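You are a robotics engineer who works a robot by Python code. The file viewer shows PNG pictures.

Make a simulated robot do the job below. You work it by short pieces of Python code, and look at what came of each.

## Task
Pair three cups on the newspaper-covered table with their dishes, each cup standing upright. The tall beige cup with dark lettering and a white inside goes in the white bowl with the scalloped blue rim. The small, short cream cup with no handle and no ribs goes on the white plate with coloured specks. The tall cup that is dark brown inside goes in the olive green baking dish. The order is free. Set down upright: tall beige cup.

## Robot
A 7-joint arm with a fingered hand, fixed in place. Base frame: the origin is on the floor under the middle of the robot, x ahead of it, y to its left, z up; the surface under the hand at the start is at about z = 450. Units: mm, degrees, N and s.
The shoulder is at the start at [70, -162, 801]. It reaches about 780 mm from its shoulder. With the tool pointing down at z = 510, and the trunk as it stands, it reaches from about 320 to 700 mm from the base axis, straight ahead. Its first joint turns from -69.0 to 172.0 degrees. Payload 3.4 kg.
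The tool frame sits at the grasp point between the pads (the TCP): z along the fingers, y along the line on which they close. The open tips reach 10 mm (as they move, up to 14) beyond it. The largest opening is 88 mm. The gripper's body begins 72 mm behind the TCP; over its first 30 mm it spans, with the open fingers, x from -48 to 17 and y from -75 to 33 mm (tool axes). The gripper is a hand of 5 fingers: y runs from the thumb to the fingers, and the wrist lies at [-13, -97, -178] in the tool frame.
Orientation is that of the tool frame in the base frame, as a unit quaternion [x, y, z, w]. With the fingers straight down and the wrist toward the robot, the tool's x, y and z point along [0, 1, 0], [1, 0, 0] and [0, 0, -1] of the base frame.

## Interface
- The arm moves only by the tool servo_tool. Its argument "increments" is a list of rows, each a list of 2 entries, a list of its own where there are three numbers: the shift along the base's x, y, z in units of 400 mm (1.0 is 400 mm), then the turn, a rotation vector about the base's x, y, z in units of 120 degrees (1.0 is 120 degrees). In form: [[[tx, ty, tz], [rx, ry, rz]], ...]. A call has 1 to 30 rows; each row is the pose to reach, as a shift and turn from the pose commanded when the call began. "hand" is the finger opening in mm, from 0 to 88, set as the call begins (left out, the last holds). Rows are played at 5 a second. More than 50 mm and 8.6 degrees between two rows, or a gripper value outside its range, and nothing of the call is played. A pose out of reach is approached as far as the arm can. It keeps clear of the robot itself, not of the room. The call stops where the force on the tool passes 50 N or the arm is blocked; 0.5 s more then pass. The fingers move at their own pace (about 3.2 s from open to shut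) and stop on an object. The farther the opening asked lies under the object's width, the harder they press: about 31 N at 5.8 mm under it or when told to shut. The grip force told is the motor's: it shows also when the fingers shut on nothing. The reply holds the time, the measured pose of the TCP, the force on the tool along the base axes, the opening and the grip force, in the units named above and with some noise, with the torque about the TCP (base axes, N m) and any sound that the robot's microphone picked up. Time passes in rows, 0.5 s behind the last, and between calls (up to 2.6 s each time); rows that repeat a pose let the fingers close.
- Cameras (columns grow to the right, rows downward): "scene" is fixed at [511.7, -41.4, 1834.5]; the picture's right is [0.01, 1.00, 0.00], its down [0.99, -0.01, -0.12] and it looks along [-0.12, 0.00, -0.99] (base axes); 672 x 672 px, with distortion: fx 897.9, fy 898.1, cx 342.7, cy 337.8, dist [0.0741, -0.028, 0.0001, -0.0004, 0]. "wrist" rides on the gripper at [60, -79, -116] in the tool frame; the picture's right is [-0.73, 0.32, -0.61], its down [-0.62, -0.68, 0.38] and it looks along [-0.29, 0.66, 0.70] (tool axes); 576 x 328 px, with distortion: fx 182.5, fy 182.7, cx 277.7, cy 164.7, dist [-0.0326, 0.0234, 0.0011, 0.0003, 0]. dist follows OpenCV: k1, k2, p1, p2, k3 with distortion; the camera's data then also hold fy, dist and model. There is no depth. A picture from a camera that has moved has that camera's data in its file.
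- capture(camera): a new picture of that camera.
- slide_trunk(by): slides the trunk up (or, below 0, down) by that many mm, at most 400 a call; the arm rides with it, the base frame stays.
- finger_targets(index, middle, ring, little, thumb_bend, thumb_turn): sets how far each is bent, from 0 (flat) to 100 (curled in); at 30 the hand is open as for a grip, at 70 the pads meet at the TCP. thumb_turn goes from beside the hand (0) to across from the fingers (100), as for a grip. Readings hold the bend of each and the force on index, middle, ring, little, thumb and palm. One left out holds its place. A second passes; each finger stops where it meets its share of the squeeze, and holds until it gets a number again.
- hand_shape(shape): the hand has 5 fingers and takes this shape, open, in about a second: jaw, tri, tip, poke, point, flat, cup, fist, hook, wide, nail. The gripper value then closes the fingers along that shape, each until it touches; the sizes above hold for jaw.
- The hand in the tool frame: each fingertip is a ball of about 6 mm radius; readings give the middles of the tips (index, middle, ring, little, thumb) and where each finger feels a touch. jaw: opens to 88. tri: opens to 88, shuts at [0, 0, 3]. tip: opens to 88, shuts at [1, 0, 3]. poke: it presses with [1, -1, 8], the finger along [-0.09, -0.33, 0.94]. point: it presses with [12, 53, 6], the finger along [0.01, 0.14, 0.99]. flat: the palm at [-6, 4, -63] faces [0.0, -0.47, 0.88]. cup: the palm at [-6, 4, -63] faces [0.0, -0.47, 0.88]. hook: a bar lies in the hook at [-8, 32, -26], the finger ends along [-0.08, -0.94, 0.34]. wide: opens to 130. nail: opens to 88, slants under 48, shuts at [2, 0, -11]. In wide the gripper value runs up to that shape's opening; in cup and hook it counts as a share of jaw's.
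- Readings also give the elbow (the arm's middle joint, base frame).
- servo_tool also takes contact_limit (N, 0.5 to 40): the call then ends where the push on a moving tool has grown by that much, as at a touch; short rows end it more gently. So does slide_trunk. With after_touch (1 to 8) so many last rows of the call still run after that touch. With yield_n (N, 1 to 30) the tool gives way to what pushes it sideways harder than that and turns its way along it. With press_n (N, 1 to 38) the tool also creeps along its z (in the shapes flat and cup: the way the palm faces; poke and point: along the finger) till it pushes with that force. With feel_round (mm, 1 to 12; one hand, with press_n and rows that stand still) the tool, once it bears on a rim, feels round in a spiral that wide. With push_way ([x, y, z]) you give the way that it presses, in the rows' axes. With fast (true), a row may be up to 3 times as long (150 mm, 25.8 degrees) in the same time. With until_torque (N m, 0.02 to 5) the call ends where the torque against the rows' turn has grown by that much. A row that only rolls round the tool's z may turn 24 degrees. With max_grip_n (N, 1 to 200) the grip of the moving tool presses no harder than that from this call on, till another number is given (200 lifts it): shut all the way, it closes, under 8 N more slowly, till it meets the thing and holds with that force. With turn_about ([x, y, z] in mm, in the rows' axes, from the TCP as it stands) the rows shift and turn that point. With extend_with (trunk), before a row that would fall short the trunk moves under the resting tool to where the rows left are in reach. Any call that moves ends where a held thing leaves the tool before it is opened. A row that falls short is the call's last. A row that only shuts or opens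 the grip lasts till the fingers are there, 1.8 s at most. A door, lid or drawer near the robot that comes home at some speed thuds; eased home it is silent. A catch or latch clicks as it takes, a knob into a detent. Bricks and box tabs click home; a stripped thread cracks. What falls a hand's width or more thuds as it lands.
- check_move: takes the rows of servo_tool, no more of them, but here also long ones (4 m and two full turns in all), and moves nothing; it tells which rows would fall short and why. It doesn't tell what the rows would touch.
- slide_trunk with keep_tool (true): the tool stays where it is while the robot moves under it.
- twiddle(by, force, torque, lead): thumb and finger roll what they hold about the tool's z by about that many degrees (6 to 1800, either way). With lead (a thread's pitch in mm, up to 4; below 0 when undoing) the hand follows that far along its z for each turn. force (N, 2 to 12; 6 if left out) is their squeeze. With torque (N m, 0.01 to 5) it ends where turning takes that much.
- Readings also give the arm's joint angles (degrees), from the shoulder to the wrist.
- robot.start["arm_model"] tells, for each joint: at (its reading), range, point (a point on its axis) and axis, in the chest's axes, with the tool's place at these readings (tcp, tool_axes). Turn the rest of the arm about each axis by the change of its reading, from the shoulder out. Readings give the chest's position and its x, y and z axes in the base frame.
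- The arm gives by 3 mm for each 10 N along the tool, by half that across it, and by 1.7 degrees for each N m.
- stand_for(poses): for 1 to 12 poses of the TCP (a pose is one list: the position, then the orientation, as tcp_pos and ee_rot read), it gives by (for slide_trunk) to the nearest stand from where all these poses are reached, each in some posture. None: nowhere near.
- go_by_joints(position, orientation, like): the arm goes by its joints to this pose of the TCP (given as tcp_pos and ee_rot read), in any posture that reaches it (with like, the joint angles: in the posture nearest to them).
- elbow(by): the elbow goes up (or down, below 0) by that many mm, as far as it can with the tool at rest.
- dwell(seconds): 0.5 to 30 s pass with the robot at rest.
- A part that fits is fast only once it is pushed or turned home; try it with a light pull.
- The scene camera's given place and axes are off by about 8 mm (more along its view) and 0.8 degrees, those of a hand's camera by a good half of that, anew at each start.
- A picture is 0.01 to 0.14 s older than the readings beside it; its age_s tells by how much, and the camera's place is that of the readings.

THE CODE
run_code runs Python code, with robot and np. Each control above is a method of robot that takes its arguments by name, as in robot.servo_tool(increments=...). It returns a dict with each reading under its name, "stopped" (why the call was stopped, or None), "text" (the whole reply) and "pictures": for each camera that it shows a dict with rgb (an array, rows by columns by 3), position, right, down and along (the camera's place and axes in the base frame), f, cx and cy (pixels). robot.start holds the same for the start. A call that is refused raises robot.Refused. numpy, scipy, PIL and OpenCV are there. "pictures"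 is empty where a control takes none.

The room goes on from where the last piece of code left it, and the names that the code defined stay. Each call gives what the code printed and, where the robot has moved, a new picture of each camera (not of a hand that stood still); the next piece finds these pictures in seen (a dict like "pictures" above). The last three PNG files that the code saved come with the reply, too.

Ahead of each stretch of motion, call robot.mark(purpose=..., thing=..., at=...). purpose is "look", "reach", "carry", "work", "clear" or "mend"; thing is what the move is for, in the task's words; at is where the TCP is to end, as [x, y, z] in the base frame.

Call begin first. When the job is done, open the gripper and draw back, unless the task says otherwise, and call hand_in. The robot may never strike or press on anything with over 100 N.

Request:
begin()

```text
The code runs in /workdir/runs/start0.
time: 0.0
tcp_pos: [296.4, 155.1, 782.8]
ee_rot: [0.707, 0.707, 0.0, 0.0]
wrist_force: [0.3, -0.6, 0.1]
ft_torque: [-0.03, 0.05, 0.01]
gripper_width: 87.8
grip_force: 0.1
shape: jaw
bend: [30.0, 30.0, 30.0, 30.0, 30.0, 97.0]
finger forces: [0.0, 0.0, 0.1, 0.0, 0.0, 0.0]
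fingertips: [[5.6, 48.6, 1.4], [-9.3, 49.9, 3.6], [-23.2, 50.4, -0.8], [-35.7, 48.0, -15.7], [-0.2, -50.3, 0.8]]
joint angles: [146.3, -6.1, -93.5, 113.0, 105.6, -77.6, 116.8]
elbow: [241.9, -104.8, 1053.0]
trunk travel left (down, up): [-287.0, 653.0]
chest position: [2.3, 2.2, 802.7]
chest axes: [[1.0, -0.0006, -0.0034], [0.0006, 1.0, -0.0026], [0.0034, 0.0026, 1.0]]
at 0 s; pictures: scene, wrist
```

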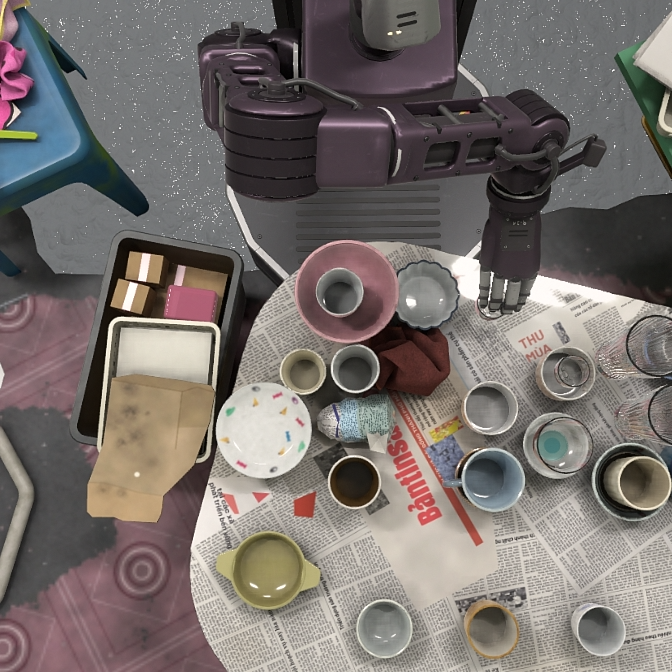

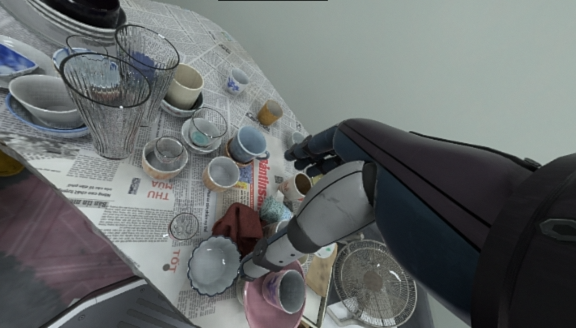

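```python
from PIL import Image
import cv2, json
print({k:(v if k not in('pictures',) else None) for k,v in robot.start.items()})
P=robot.start['pictures']
for k,p in P.items(): print(k,{a:b for a,b in p.items() if a!='rgb'})
s=P['scene']['rgb']; w=P['wrist']['rgb']
Image.fromarray(s[220:672,180:672]).resize((1476,1356),Image.LANCZOS).save('s.png')
Image.fromarray(w).resize((1728,984),Image.LANCZOS).save('w.png')
```

```text
{'stopped': None, 'text': 'time: 0.0\ntcp_pos: [296.4, 155.1, 782.8]\nee_rot: [0.707, 0.707, 0.0, 0.0]\nwrist_force: [0.3, -0.6, 0.1]\nft_torque: [-0.03, 0.05, 0.01]\ngripper_width: 87.8\ngrip_force: 0.1\nshape: jaw\nbend: [30.0, 30.0, 30.0, 30.0, 30.0, 97.0]\nfinger forces: [0.0, 0.0, 0.1, 0.0, 0.0, 0.0]\nfingertips: [[5.6, 48.6, 1.4], [-9.3, 49.9, 3.6], [-23.2, 50.4, -0.8], [-35.7, 48.0, -15.7], [-0.2, -50.3, 0.8]]\njoint angles: [146.3, -6.1, -93.5, 113.0, 105.6, -77.6, 116.8]\nelbow: [241.9, -104.8, 1053.0]\ntrunk travel left (down, up): [-287.0, 653.0]\nchest position: [2.3, 2.2, 802.7]\nchest axes: [[1.0, -0.0006, -0.0034], [0.0006, 1.0, -0.0026], [0.0034, 0.0026, 1.0]]', 'time': 0.0, 'tcp_pos': [296.4, 155.1, 782.8], 'ee_rot': [0.707, 0.707, 0.0, 0.0], 'wrist_force': [0.3, -0.6, 0.1], 'ft_torque': [-0.03, 0.05, 0.01], 'gripper_width': 87.8, 'grip_force': 0.1, 'shape': 'jaw', 'bend': [30.0, 30.0, 30.0, 30.0, 30.0, 97.0], 'finger forces': [0.0, 0.0, 0.1, 0.0, 0.0, 0.0], 'fingertips': [[5.6, 48.6, 1.4], [-9.3, 49.9, 3.6], [-23.2, 50.4, -0.8], [-35.7, 48.0, -15.7], [-0.2, -50.3, 0.8]], 'joint angles': [146.3, -6.1, -93.5, 113.0, 105.6, -77.6, 116.8], 'elbow': [241.9, -104.8, 1053.0], 'trunk travel left (down, up)': [-287.0, 653.0], 'chest position': [2.3, 2.2, 802.7], 'chest axes': [[1.0, -0.0006, -0.0034], [0.0006, 1.0, -0.0026], [0.0034, 0.0026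, 1.0]], 'pictures': None, 'arm_model': {'at': [146.26, -6.11, -93.53, 112.96, 105.56, -77.58, 116.85], 'range': [[-66.0, 170.0], [-23.0, 147.0], [-147.0, 147.0], [2.0, 144.0], [-164.0, 164.0], [-81.0, 81.0], [-172.0, 172.0]], 'point': [[67.3, -97.2, -1.5], [67.3, -163.7, -1.7], [118.2, -154.0, 75.2], [236.8, -103.2, 251.0], [232.7, -16.4, 235.2], [193.4, 138.6, 158.2], [226.8, 138.9, 114.4]], 'axis': [[0.0, -1.0, -0.0026], [0.8335, 0.0014, -0.5526], [0.5494, 0.1043, 0.829], [-0.8355, 0.0599, 0.5462], [-0.2211, 0.8734, -0.4339], [0.7087, 0.4496, 0.5437], [0.6068, 0.0049, -0.7949]], 'slides': [False, False, False, False, False, False, False], 'tcp': [291.4, 152.3, -19.0], 'tool_axes': [[-0.0012, 1.0, 0.0052], [1.0, 0.0011, 0.0062], [0.0062, 0.0052, -1.0]]}}
scene {'position': array([ 511.7,  -41.4, 1834.5]), 'right': array([0.0143, 0.9999, 0.    ]), 'down': array([ 0.9922, -0.0142, -0.124 ]), 'along': array([-0.124 ,  0.0018, -0.9923]), 'f': 897.9, 'cx': 342.7, 'cy': 337.8, 'fy': 898.1, 'dist': array([ 0.0741, -0.028 ,  0.0001, -0.0004,  0.    ]), 'model': 'radial', 'age_s': 0.046}
wrist {'position': array([217.2, 215.8, 897.6]), 'right': array([ 0.3235, -0.726 ,  0.6069]), 'down': array([-0.6811, -0.6239, -0.3832]), 'along': array([ 0.6568, -0.2894, -0.6963]), 'f': 182.5, 'cx': 277.7, 'cy': 164.7, 'fy': 182.7, 'dist': array([-0.0326,  0.0234,  0.0011,  0.0003,  0.    ]), 'model': 'radial', 'age_s': 0.046}
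at 0 s; pictures: s.png, w.png
```

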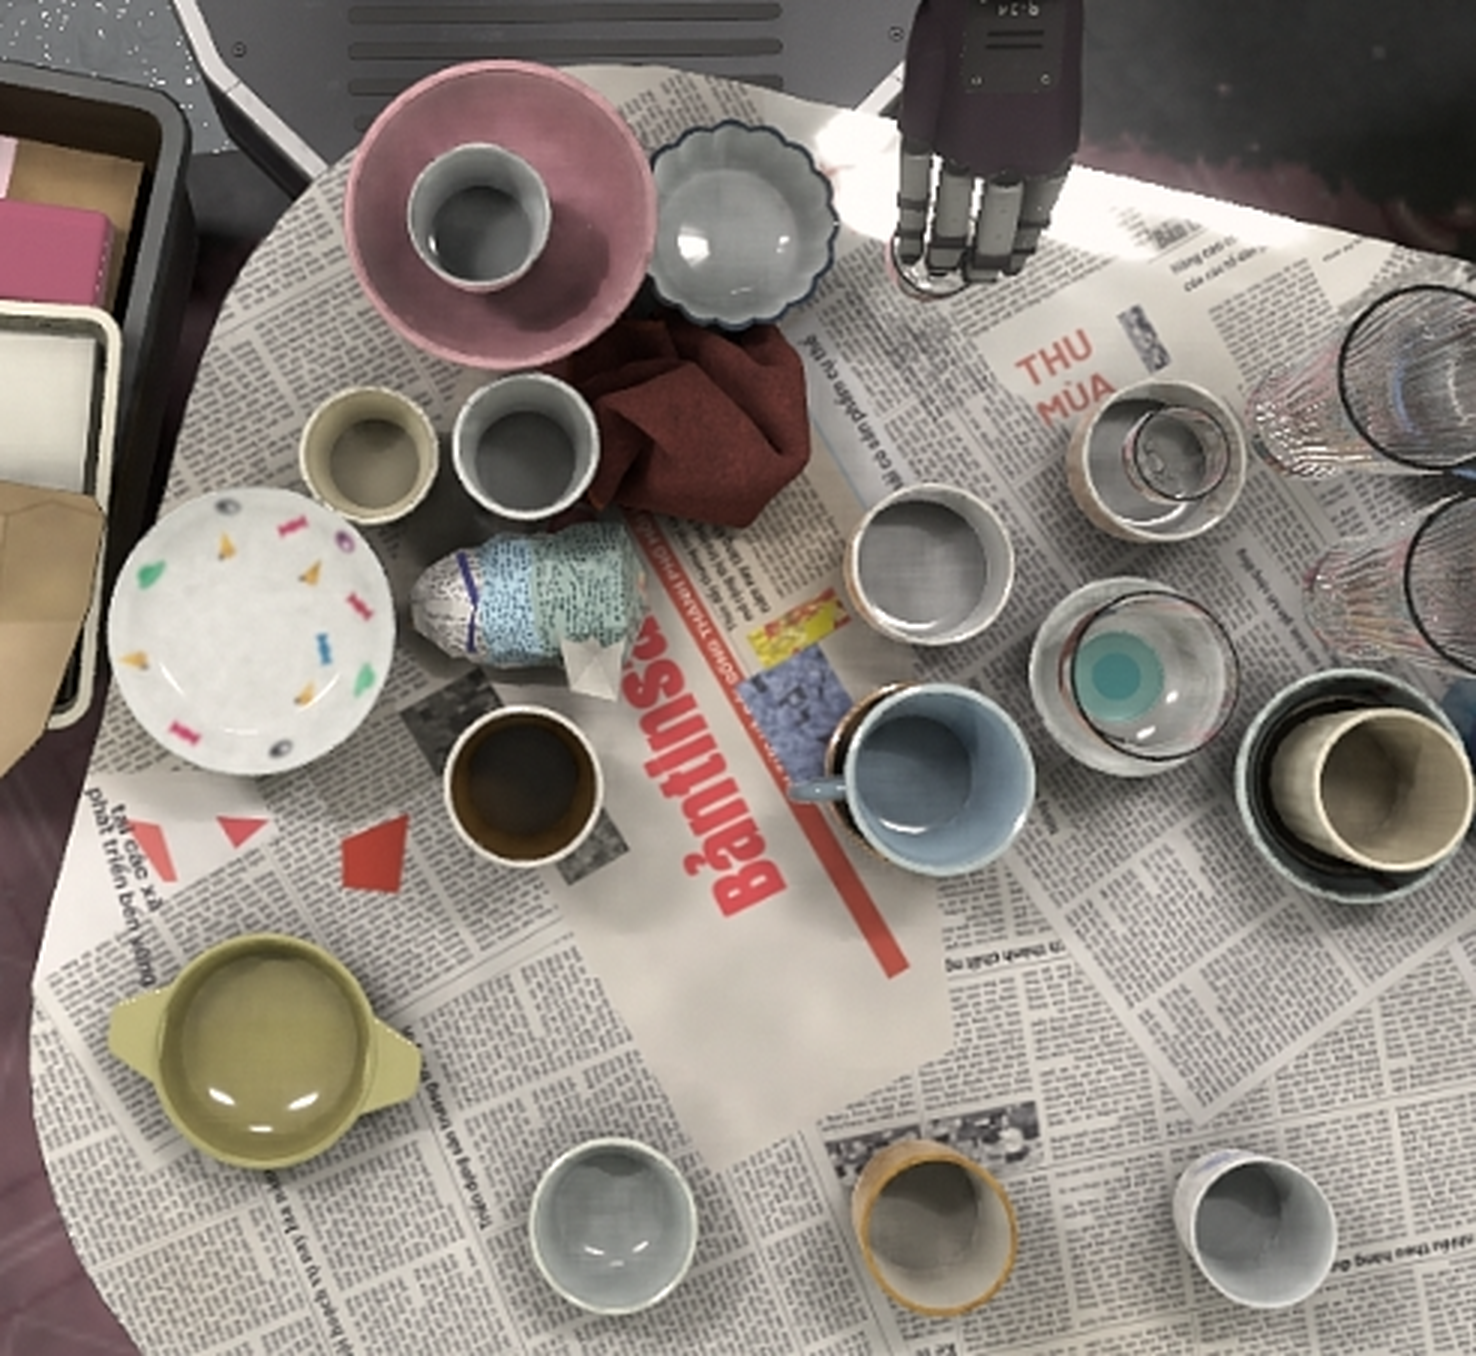

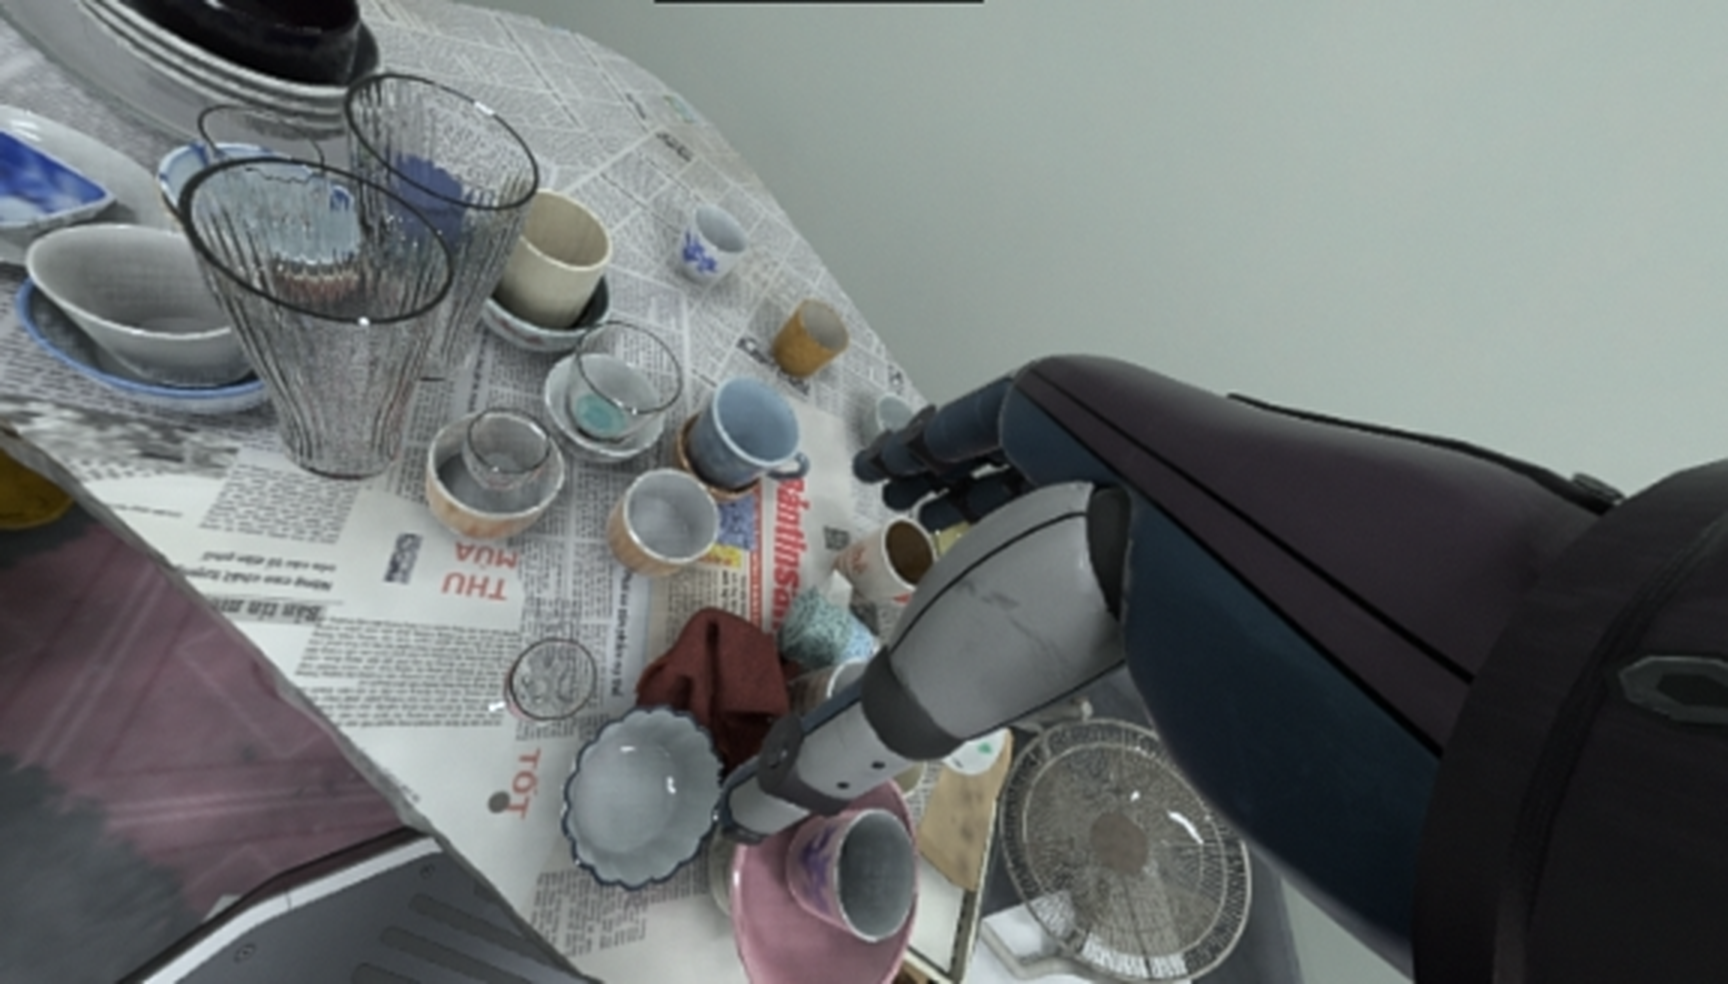

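```python
from scipy.spatial.transform import Rotation as R
from scipy.optimize import least_squares
def K(p): return np.array([[p['f'],0,p['cx']],[0,p['fy'],p['cy']],[0,0,1.]])
def Rc(p):
    M=np.array([p['right'],p['down'],p['along']],float)
    u,s_,vt=np.linalg.svd(M); return u@vt
def ray(p,uv):
    n=cv2.undistortPoints(np.array([[uv]],float),K(p),np.array(p['dist'],float))[0,0]
    d=Rc(p).T@np.array([n[0],n[1],1]); return d/np.linalg.norm(d)
def hit(p,uv,z):
    d=ray(p,uv); o=np.array(p['position'],float); return o+d*(z-o[2])/d[2]
def proj(p,X):
    X=np.atleast_2d(np.array(X,float)); Xc=(X-np.array(p['position']))@Rc(p).T
    return cv2.projectPoints(Xc.reshape(-1,1,3),np.zeros(3),np.zeros(3),K(p),np.array(p['dist'],float))[0][:,0]
def tri(*obs):
    A=np.zeros((3,3));b=np.zeros(3)
    for p,uv in obs:
        d=ray(p,uv);M=np.eye(3)-np.outer(d,d);A+=M;b+=M@np.array(p['position'])
    X=np.linalg.solve(A,b)
    return X,[np.round(np.linalg.norm(np.cross(X-np.array(p['position']),ray(p,uv))),1) for p,uv in obs]
def crop(p,box,sc,name,grid=0):
    x0,y0,x1,y1=box
    img=p['rgb'] if isinstance(p,dict) else p
    im=np.array(Image.fromarray(img[y0:y1,x0:x1]).resize(((x1-x0)*sc,(y1-y0)*sc),Image.BICUBIC))
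    if grid:
        for x in range((x0//grid+1)*grid,x1,grid):
            X=int((x-x0+.5)*sc); cv2.line(im,(X,0),(X,12),(255,255,0),1); cv2.putText(im,str(x),(X-14,26),0,.45,(255,255,0),1)
            for y in range((y0//grid+1)*grid,y1,grid):
                cv2.circle(im,(X,int((y-y0+.5)*sc)),1,(255,255,0),-1)
        for y in range((y0//grid+1)*grid,y1,grid):
            Y=int((y-y0+.5)*sc); cv2.line(im,(0,Y),(12,Y),(255,255,0),1); cv2.putText(im,str(y),(14,Y+4),0,.45,(255,255,0),1)
    Image.fromarray(im).save(name); return im
def avgcap(cam,n=6):
    ps=[robot.capture(camera=cam)['pictures'][cam] for i in range(n)]
    p=dict(ps[-1]); p['rgb']=np.mean([q['rgb'].astype(float) for q in ps],0).round().astype(np.uint8)
    for k in('position','right','down','along'): p[k]=np.mean([q[k] for q in ps],0)
    return p
S0=avgcap('scene');W0=avgcap('wrist')
crop(S0,(205,230,470,520),5,'s.png',10)
crop(W0,(170,150,350,328),7,'w.png',10)
print(robot.capture(camera='scene')['text'])
```

```text
taken
at 0 s; pictures: s.png, w.png
```

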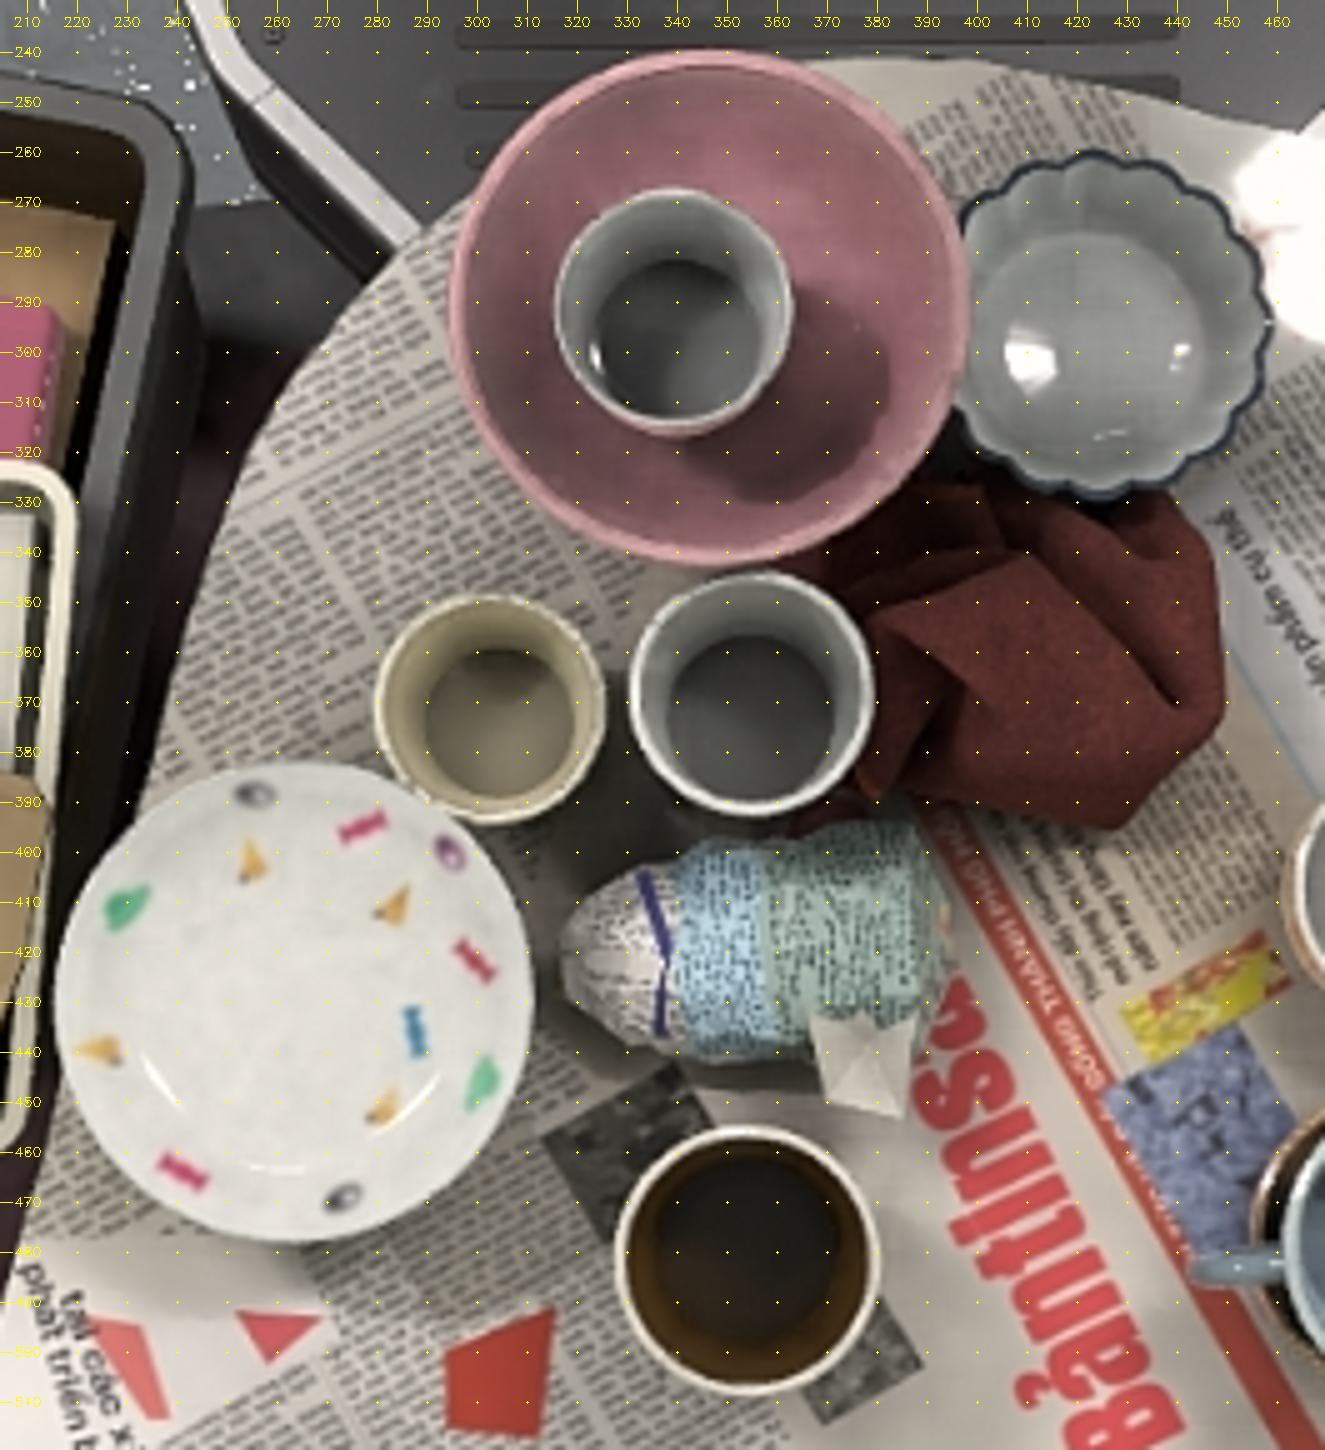

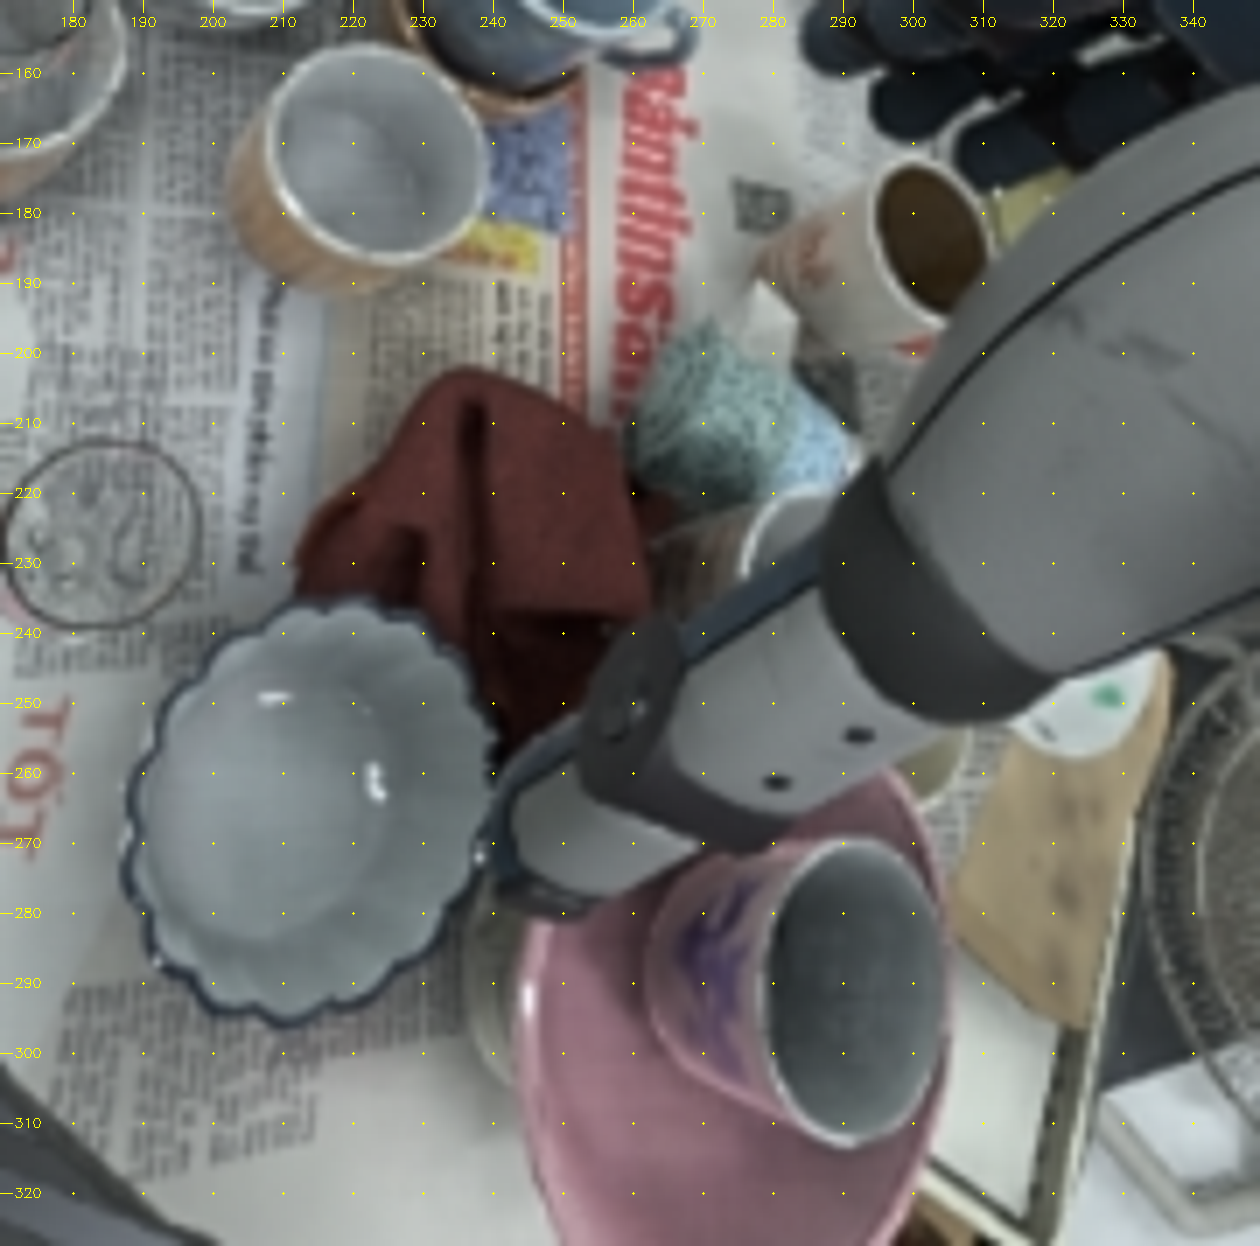

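```python
np.set_printoptions(precision=1,suppress=True,linewidth=160)
for n,a,b in [('brown',(354,481.5),(302.5,184.5)),('pinkcup',(339.5,291.5),(291.5,291.5)),('bowl',(424.5,294.5),(213.5,265)),('ramekin',(490,407.5),(223.5,171.5)),('beige',(355,368),(286,231)),('green speck',(229.5,411),(328,249))]:
    print(n,*tri((S0,a),(W0,b)))
for n,a,z in [('cream',(302.7,371.3),505),('plate',(263.5,430),470),('olive',(267.5,570),490),('beige',(355,368),530),('brown',(354,481.5),530)]:
    print(n,hit(S0,a,z), np.linalg.norm(hit(S0,a,z)-hit(S0,(a[0]+1,a[1]),z)))
crop(S0,(400,280,620,560),5,'s.png',10)
crop(W0,(110,100,300,260),7,'w.png',10)
```

```text
brown [554.7 -27.4 546. ] [np.float64(1.7), np.float64(1.7)]
pinkcup [288.1 -43.9 590.5] [np.float64(2.8), np.float64(2.8)]
bowl [278.2  83.6 497.9] [np.float64(3.0), np.float64(3.0)]
ramekin [451.8 174.9 507.9] [np.float64(1.4), np.float64(1.4)]
beige [396.9 -20.7 552. ] [np.float64(2.1), np.float64(2.1)]
green speck [ 451.5 -206.8  514.6] [np.float64(1.0), np.float64(1.0)]
cream [394.8 -99.1 505. ] 1.4843163412520273
plate [ 479.7 -160.5  470. ] 1.5080777121462126
olive [ 682.3 -153.2  490. ] 1.4527161681337277
beige [393.3 -21.8 530. ] 1.4578615126204102
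brown [556.3 -25.8 530. ] 1.4327516932381719
at 0 s; pictures: s.png, w.png
```

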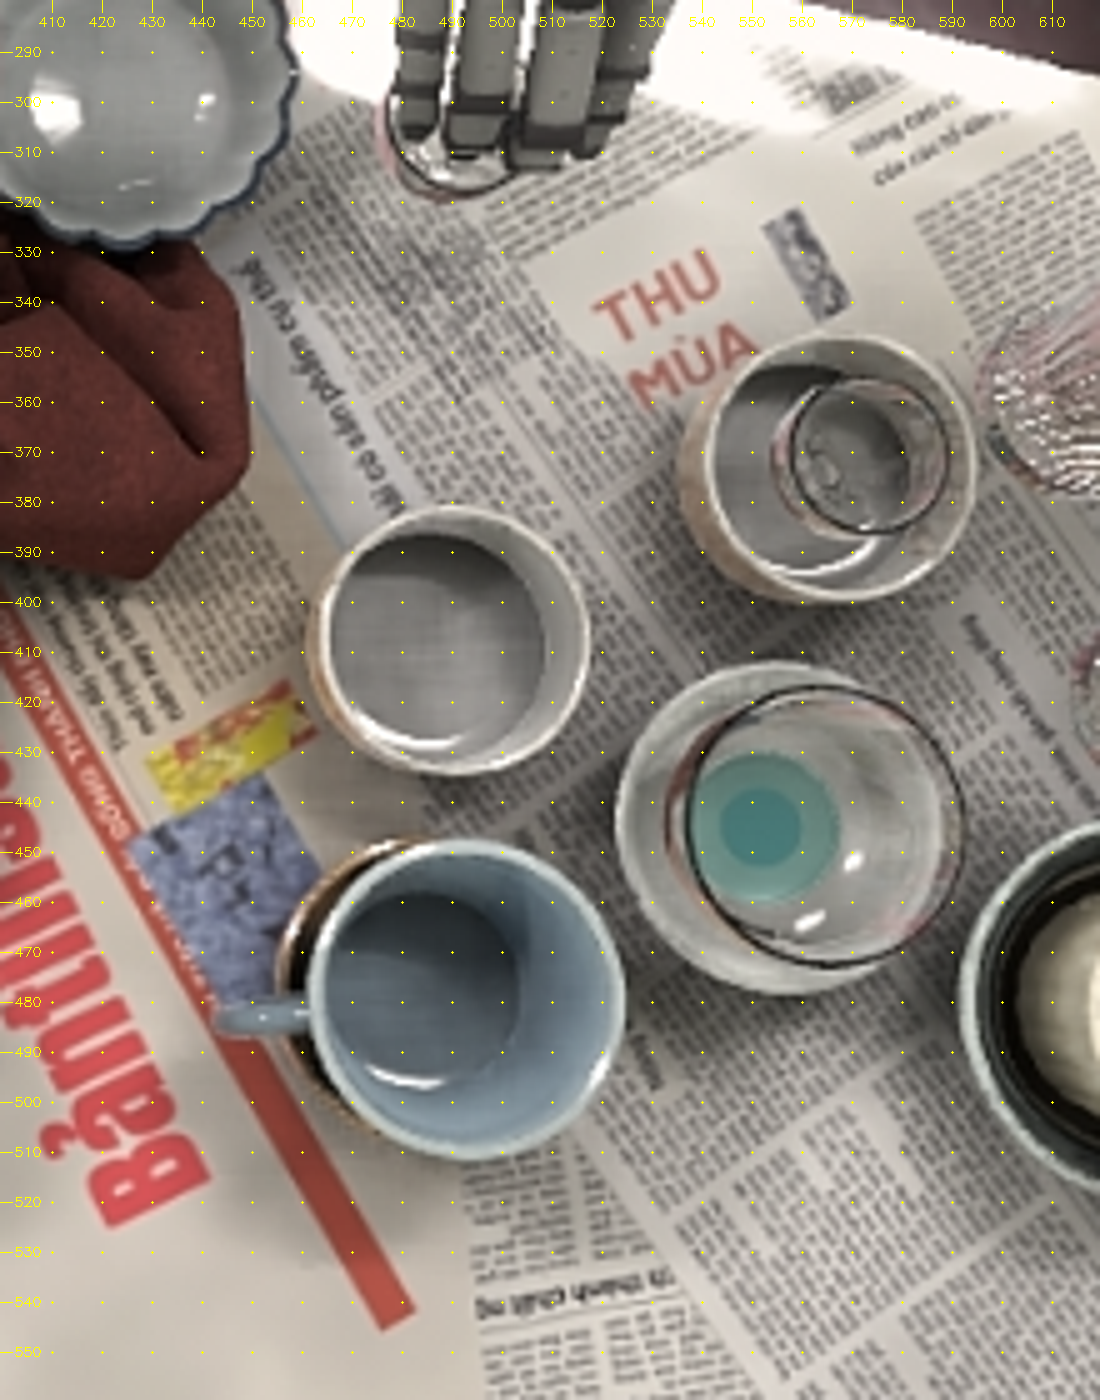

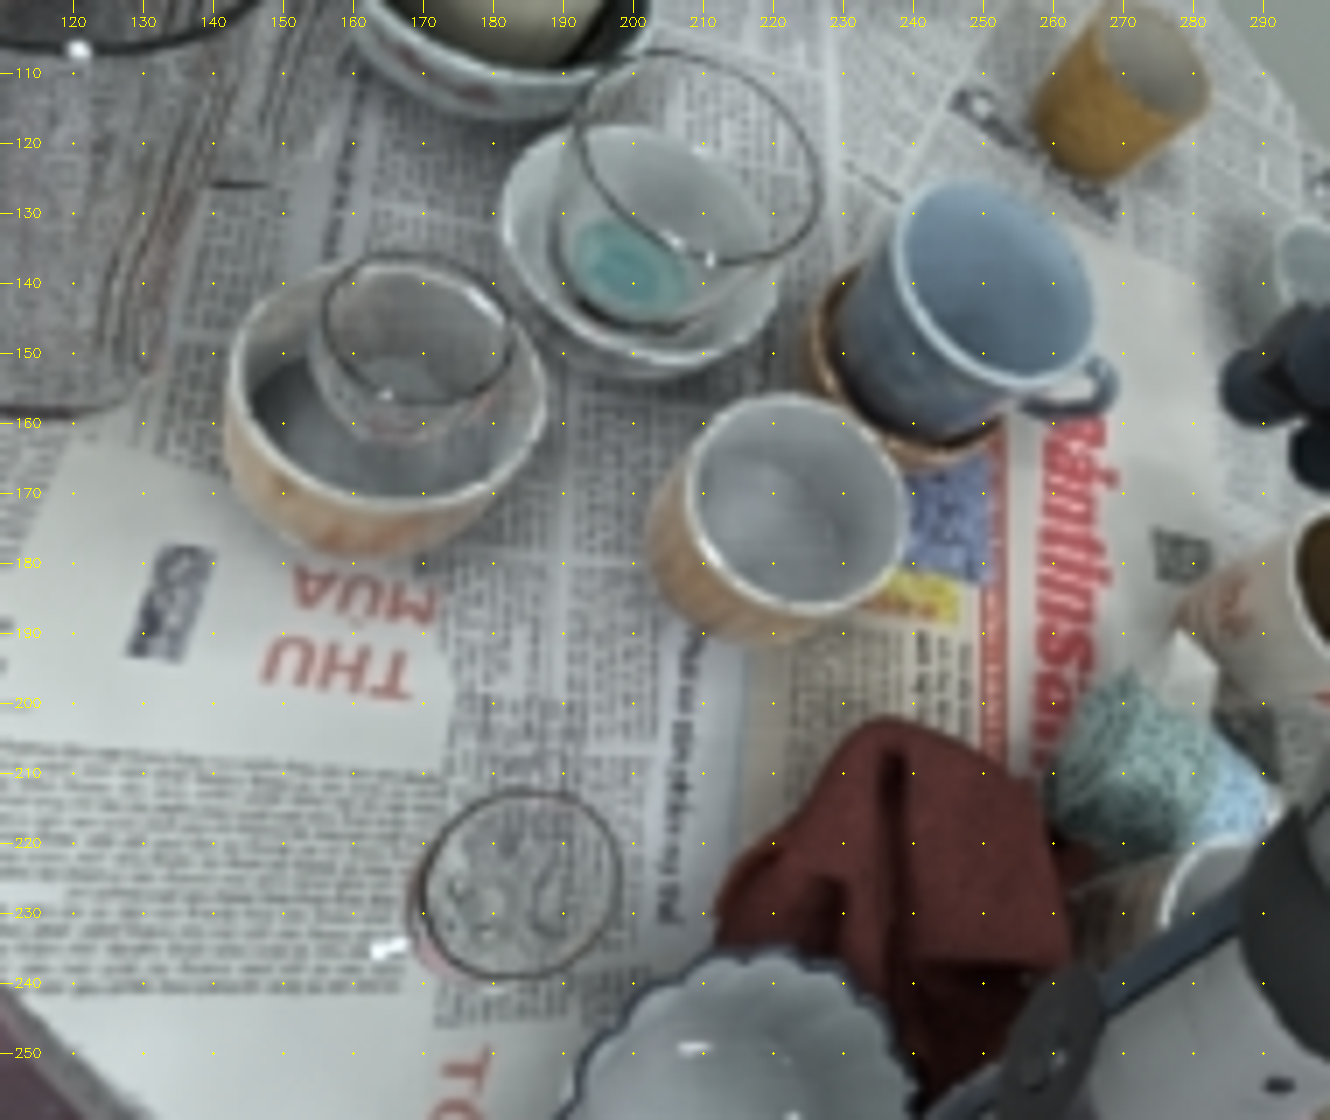

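```python
def ortho(p,z,x0=180,x1=800,y0=-280,y1=420,res=0.5):
    xs=np.arange(x0,x1,res);ys=np.arange(y0,y1,res)
    X,Y=np.meshgrid(xs,ys,indexing='ij')
    Pt=np.stack([X,Y,np.full_like(X,z)],-1).reshape(-1,3)
    Xc=(Pt-np.array(p['position']))@Rc(p).T
    x=Xc[:,0]/Xc[:,2];y=Xc[:,1]/Xc[:,2];k1,k2,p1,p2,k3=p['dist'];r2=x*x+y*y
    f=1+k1*r2+k2*r2*r2
    u=p['f']*(x*f+2*p1*x*y+p2*(r2+2*x*x))+p['cx'];v=p['fy']*(y*f+p1*(r2+2*y*y)+2*p2*x*y)+p['cy']
    u[Xc[:,2]<=0]=-10
    return cv2.remap(p['rgb'],u.reshape(X.shape).astype(np.float32),v.reshape(X.shape).astype(np.float32),cv2.INTER_CUBIC)
a=ortho(S0,450,res=0.8);b=ortho(W0,450,res=0.8)
Image.fromarray(np.hstack([a,b])).save('o.png')
R0=R.from_quat([0.7071068,0.7071068,0,0])
def ori(yaw): return R.from_euler('z',yaw,degrees=True)*R0
cmd={'p':np.array([296.4,155.1,782.8]),'R':R0}
def row(p,Rr): return [list(map(float,(np.array(p)-cmd['p'])/400)),list(map(float,(Rr*cmd['R'].inv()).as_rotvec(degrees=True)/120))]
seq=[((390,-10,660),65),((396,-21,528),65),((396,-21,650),65),((278,84,650),20),((278,84,535),20),((278,84,620),20),((395,-99,620),60),((395,-99,490),60),((395,-99,600),60),((480,-160,560),40),((555,-27,620),40),((555,-27,520),40),((682,-153,600),10),((682,-153,530),10)]
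r=robot.check_move(increments=[row(p,ori(y)) for p,y in seq]);print(r['text'])
tips=np.array(robot.start['fingertips']);T=R0.apply(tips)+cmd['p']
print(proj(S0,T));print(proj(W0,T))
```

```text
would fall short: row 4, 5, 7, 8, 9, 10 (row 4: joint 4 at its end (1 is at the shoulder); short by 72.0 mm and 20.0 degrees; another posture of the arm reaches the last pose; with extend_with the robot looks for a place from which the rows are in reach)
fingertips at the last pose, as now bent (base frame): [[729.0, -139.0, 527.0], [732.0, -153.0, 526.0], [735.0, -167.0, 529.0], [735.0, -180.0, 545.0], [632.0, -161.0, 528.0]]
[[511.3 306. ]
 [498.4 307.5]
 [487.2 307.6]
 [478.5 303.7]
 [503.6 224.3]]
[[288.6 156.5]
 [297.9 165.8]
 [310.2 172.2]
 [329.2 176.3]
 [252.  261.8]]
at 0 s; pictures: scene, wrist, o.png
```

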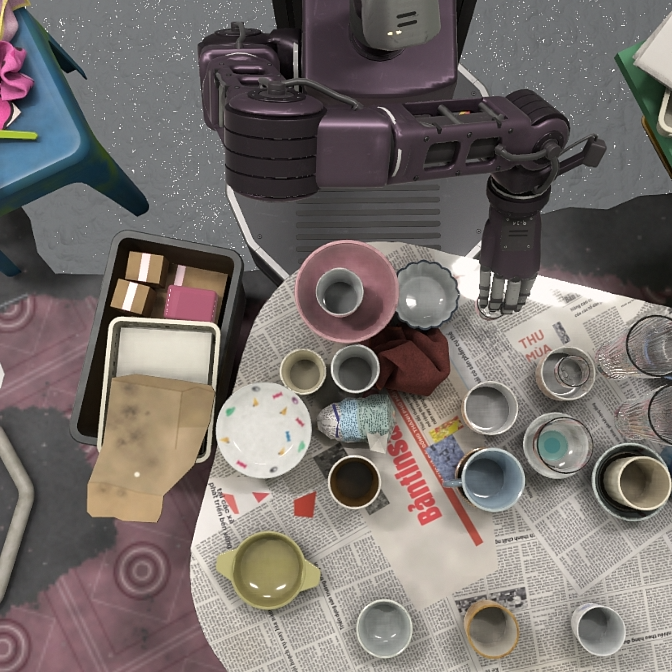

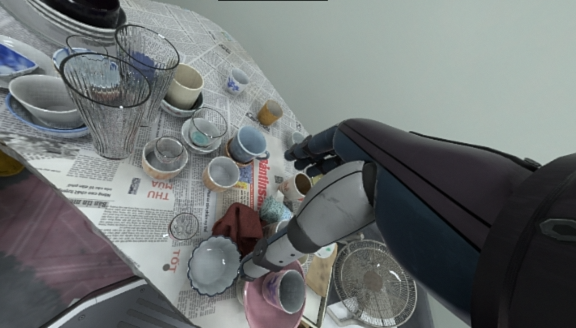

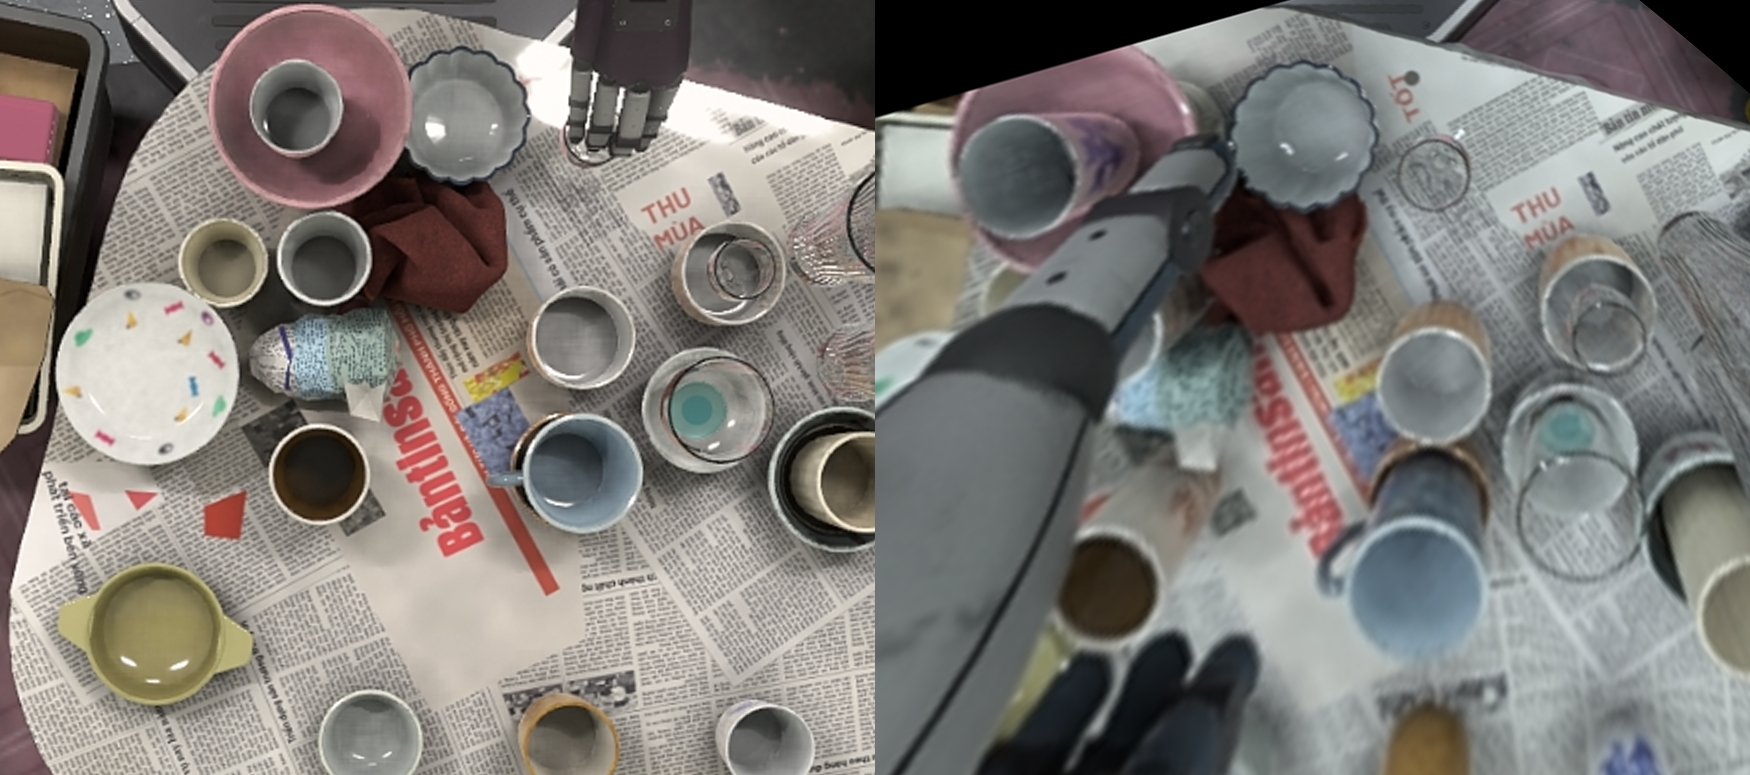

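```python
AM=robot.start['arm_model'];at=np.array(AM['at']);rng=np.array(AM['range']);PT=np.array(AM['point']);AX=np.array(AM['axis']);AX/=np.linalg.norm(AX,axis=1)[:,None]
def rod(a,t):
    Kx=np.array([[0,-a[2],a[1]],[a[2],0,-a[0]],[-a[1],a[0],0]]);return np.eye(3)+np.sin(t)*Kx+(1-np.cos(t))*Kx@Kx
def fk(q,dz=0):
    Rm=np.eye(3);t=np.zeros(3);pts=[]
    for i in range(7):
        pts.append(Rm@PT[i]+t)
        Ri=rod(AX[i],np.radians(q[i]-at[i]));t=t+Rm@(PT[i]-Ri@PT[i]);Rm=Rm@Ri
    c=np.array([2.3,2.2,802.7+dz])
    return Rm@np.array(AM['tcp'])+t+c,Rm@np.array(AM['tool_axes']).T,np.array(pts)+c
def ik(p,Rr,dz,q0):
    mid=rng.mean(1);half=(rng[:,1]-rng[:,0])/2
    def f(q):
        pp,RR,_=fk(q,dz)
        return np.r_[pp-p,R.from_matrix(RR@Rr.as_matrix().T).as_rotvec()*300,3*((q-mid)/half)**5,0.003*(q-q0)]
    r=least_squares(f,np.clip(q0,rng[:,0]+1,rng[:,1]-1),bounds=(rng[:,0],rng[:,1]))
    return r.x,np.linalg.norm(r.fun[:6]),np.min(np.minimum(r.x-rng[:,0],rng[:,1]-r.x))
for dz in(0,100,200):
    q=at.copy();print('dz',dz)
    for p,y in seq:
        q,e,m=ik(np.array(p),ori(y),dz,q);print(p,y,q.round(),round(e,1),round(m),fk(q,dz)[2][3].round())
print(robot.stand_for(poses=[list(map(float,p))+list(map(float,ori(y).as_quat())) for p,y in seq[1:13]])['text'])
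```

```text
dz 0
(390, -10, 660) 65 [102.  45. -96. 129.  84. -52.  24.] 0.0 15 [ 304. -359.  850.]
(396, -21, 528) 65 [ 74.  46. -92. 125.  61. -50.  20.] 0.0 19 [ 294. -365.  734.]
(396, -21, 650) 65 [100.  47. -96. 129.  84. -52.  21.] 0.0 15 [ 299. -368.  837.]
(278, 84, 650) 20 [ 136.   -4. -110.  144.   69.  -63.  135.] 0.2 0 [ 288. -116. 1017.]
(278, 84, 535) 20 [ 114.  -15. -127.  140.   45.  -75.  149.] 0.2 4 [344. -58. 904.]
(278, 84, 620) 20 [ 131.   -8. -114.  144.   62.  -66.  141.] 0.2 0 [304. -96. 993.]
(395, -99, 620) 60 [ 92.  63. -93. 132.  83. -52.  11.] 0.0 12 [ 237. -423.  805.]
(395, -99, 490) 60 [ 59.  60. -83. 125.  62. -46.   8.] 0.0 19 [ 227. -413.  711.]
(395, -99, 600) 60 [ 86.  63. -91. 131.  79. -52.  11.] 0.0 13 [ 237. -422.  788.]
(480, -160, 560) 40 [ 77.  62. -87. 115.  71. -49.  17.] 0.0 29 [ 234. -422.  764.]
(555, -27, 620) 40 [ 93.  35. -96.  96.  76. -52.  28.] 0.0 29 [ 339. -314.  814.]
(555, -27, 520) 40 [ 76.  34. -90.  93.  62. -49.  26.] 0.0 32 [ 335. -308.  735.]
(682, -153, 600) 10 [ 89.  30. -93.  61.  75. -53.  27.] 0.0 28 [ 351. -292.  793.]
(682, -153, 530) 10 [ 78.  28. -86.  57.  67. -49.  26.] 0.0 32 [ 349. -283.  743.]
dz 100
(390, -10, 660) 65 [ 82.  45. -95. 128.  64. -51.  25.] 0.0 16 [ 306. -359.  864.]
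(396, -21, 528) 65 [ 52.  43. -85. 115.  51. -46.  10.] 0.0 29 [ 266. -352.  754.]
(396, -21, 650) 65 [ 78.  47. -93. 127.  65. -51.  20.] 0.0 17 [ 297. -366.  852.]
(278, 84, 650) 20 [ 117.  -14. -125.  142.   47.  -74.  149.] 0.2 2 [ 338.  -63. 1021.]
(278, 84, 535) 20 [  92.  -17. -141.  129.   30.  -81.  148.] 0.3 0 [361. -55. 890.]
(278, 84, 620) 20 [ 110.  -16. -129.  139.   42.  -77.  150.] 0.2 4 [348. -55. 986.]
(395, -99, 620) 60 [ 68.  61. -87. 127.  65. -47.  10.] 0.0 17 [ 233. -417.  835.]
(395, -99, 490) 60 [ 39.  53. -75. 111.  54. -40.  -2.] 0.0 33 [ 208. -391.  745.]
(395, -99, 600) 60 [ 60.  60. -82. 126.  63. -47.   8.] 0.0 18 [ 228. -414.  816.]
(480, -160, 560) 40 [ 54.  58. -76. 107.  59. -43.  13.] 0.0 37 [ 227. -407.  796.]
(555, -27, 620) 40 [ 75.  34. -89.  93.  62. -49.  26.] 0.0 32 [ 334. -308.  833.]
(555, -27, 520) 40 [ 58.  29. -81.  81.  53. -44.  18.] 0.0 37 [ 314. -286.  756.]
(682, -153, 600) 10 [ 73.  27. -81.  54.  63. -47.  24.] 0.0 34 [ 347. -275.  821.]
(682, -153, 530) 10 [ 64.  20. -73.  41.  59. -41.  14.] 0.0 39 [ 343. -242.  778.]
dz 200
(390, -10, 660) 65 [ 60.  43. -90. 120.  51. -48.  18.] 0.0 24 [ 283. -351.  880.]
(396, -21, 528) 65 [ 35.  36. -76.  97.  48. -39.  -6.] 0.0 42 [ 229. -322.  789.]
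(396, -21, 650) 65 [ 56.  44. -85. 117.  52. -48.  12.] 0.0 27 [ 271. -356.  868.]
(278, 84, 650) 20 [-27. -19. -40. 131. -32. -79.  -4.] 0.2 2 [-40. -44. 736.]
(278, 84, 535) 20 [-19.  -2. -43. 111. -27. -63.  21.] 0.0 18 [  -9. -131.  702.]
(278, 84, 620) 20 [-25. -14. -39. 127. -30. -75.   2.] 0.1 6 [-37. -69. 725.]
(395, -99, 620) 60 [ 39.  54. -70. 116.  56. -45.  -2.] 0.0 28 [ 205. -397.  850.]
(395, -99, 490) 60 [ 26.  43. -67.  91.  57. -32. -21.] 0.0 49 [ 186. -351.  784.]
(395, -99, 600) 60 [ 38.  53. -72. 113.  55. -42.  -3.] 0.0 31 [ 205. -392.  844.]
(480, -160, 560) 40 [ 36.  48. -66.  92.  55. -36.   1.] 0.0 45 [ 213. -375.  828.]
(555, -27, 620) 40 [ 57.  29. -79.  81.  52. -45.  17.] 0.0 36 [ 312. -285.  852.]
(555, -27, 520) 40 [ 45.  20. -71.  61.  52. -35.   1.] 0.0 43 [ 290. -239.  796.]
(682, -153, 600) 10 [ 61.  15. -67.  30.  60. -37.   6.] 0.0 28 [ 343. -215.  865.]
(682, -153, 530) 10 [ 58.   7. -63.  12.  68. -25. -11.] 22.2 10 [ 338. -172.  847.]
by: 0.0
at 0 s; pictures: scene, wrist
```

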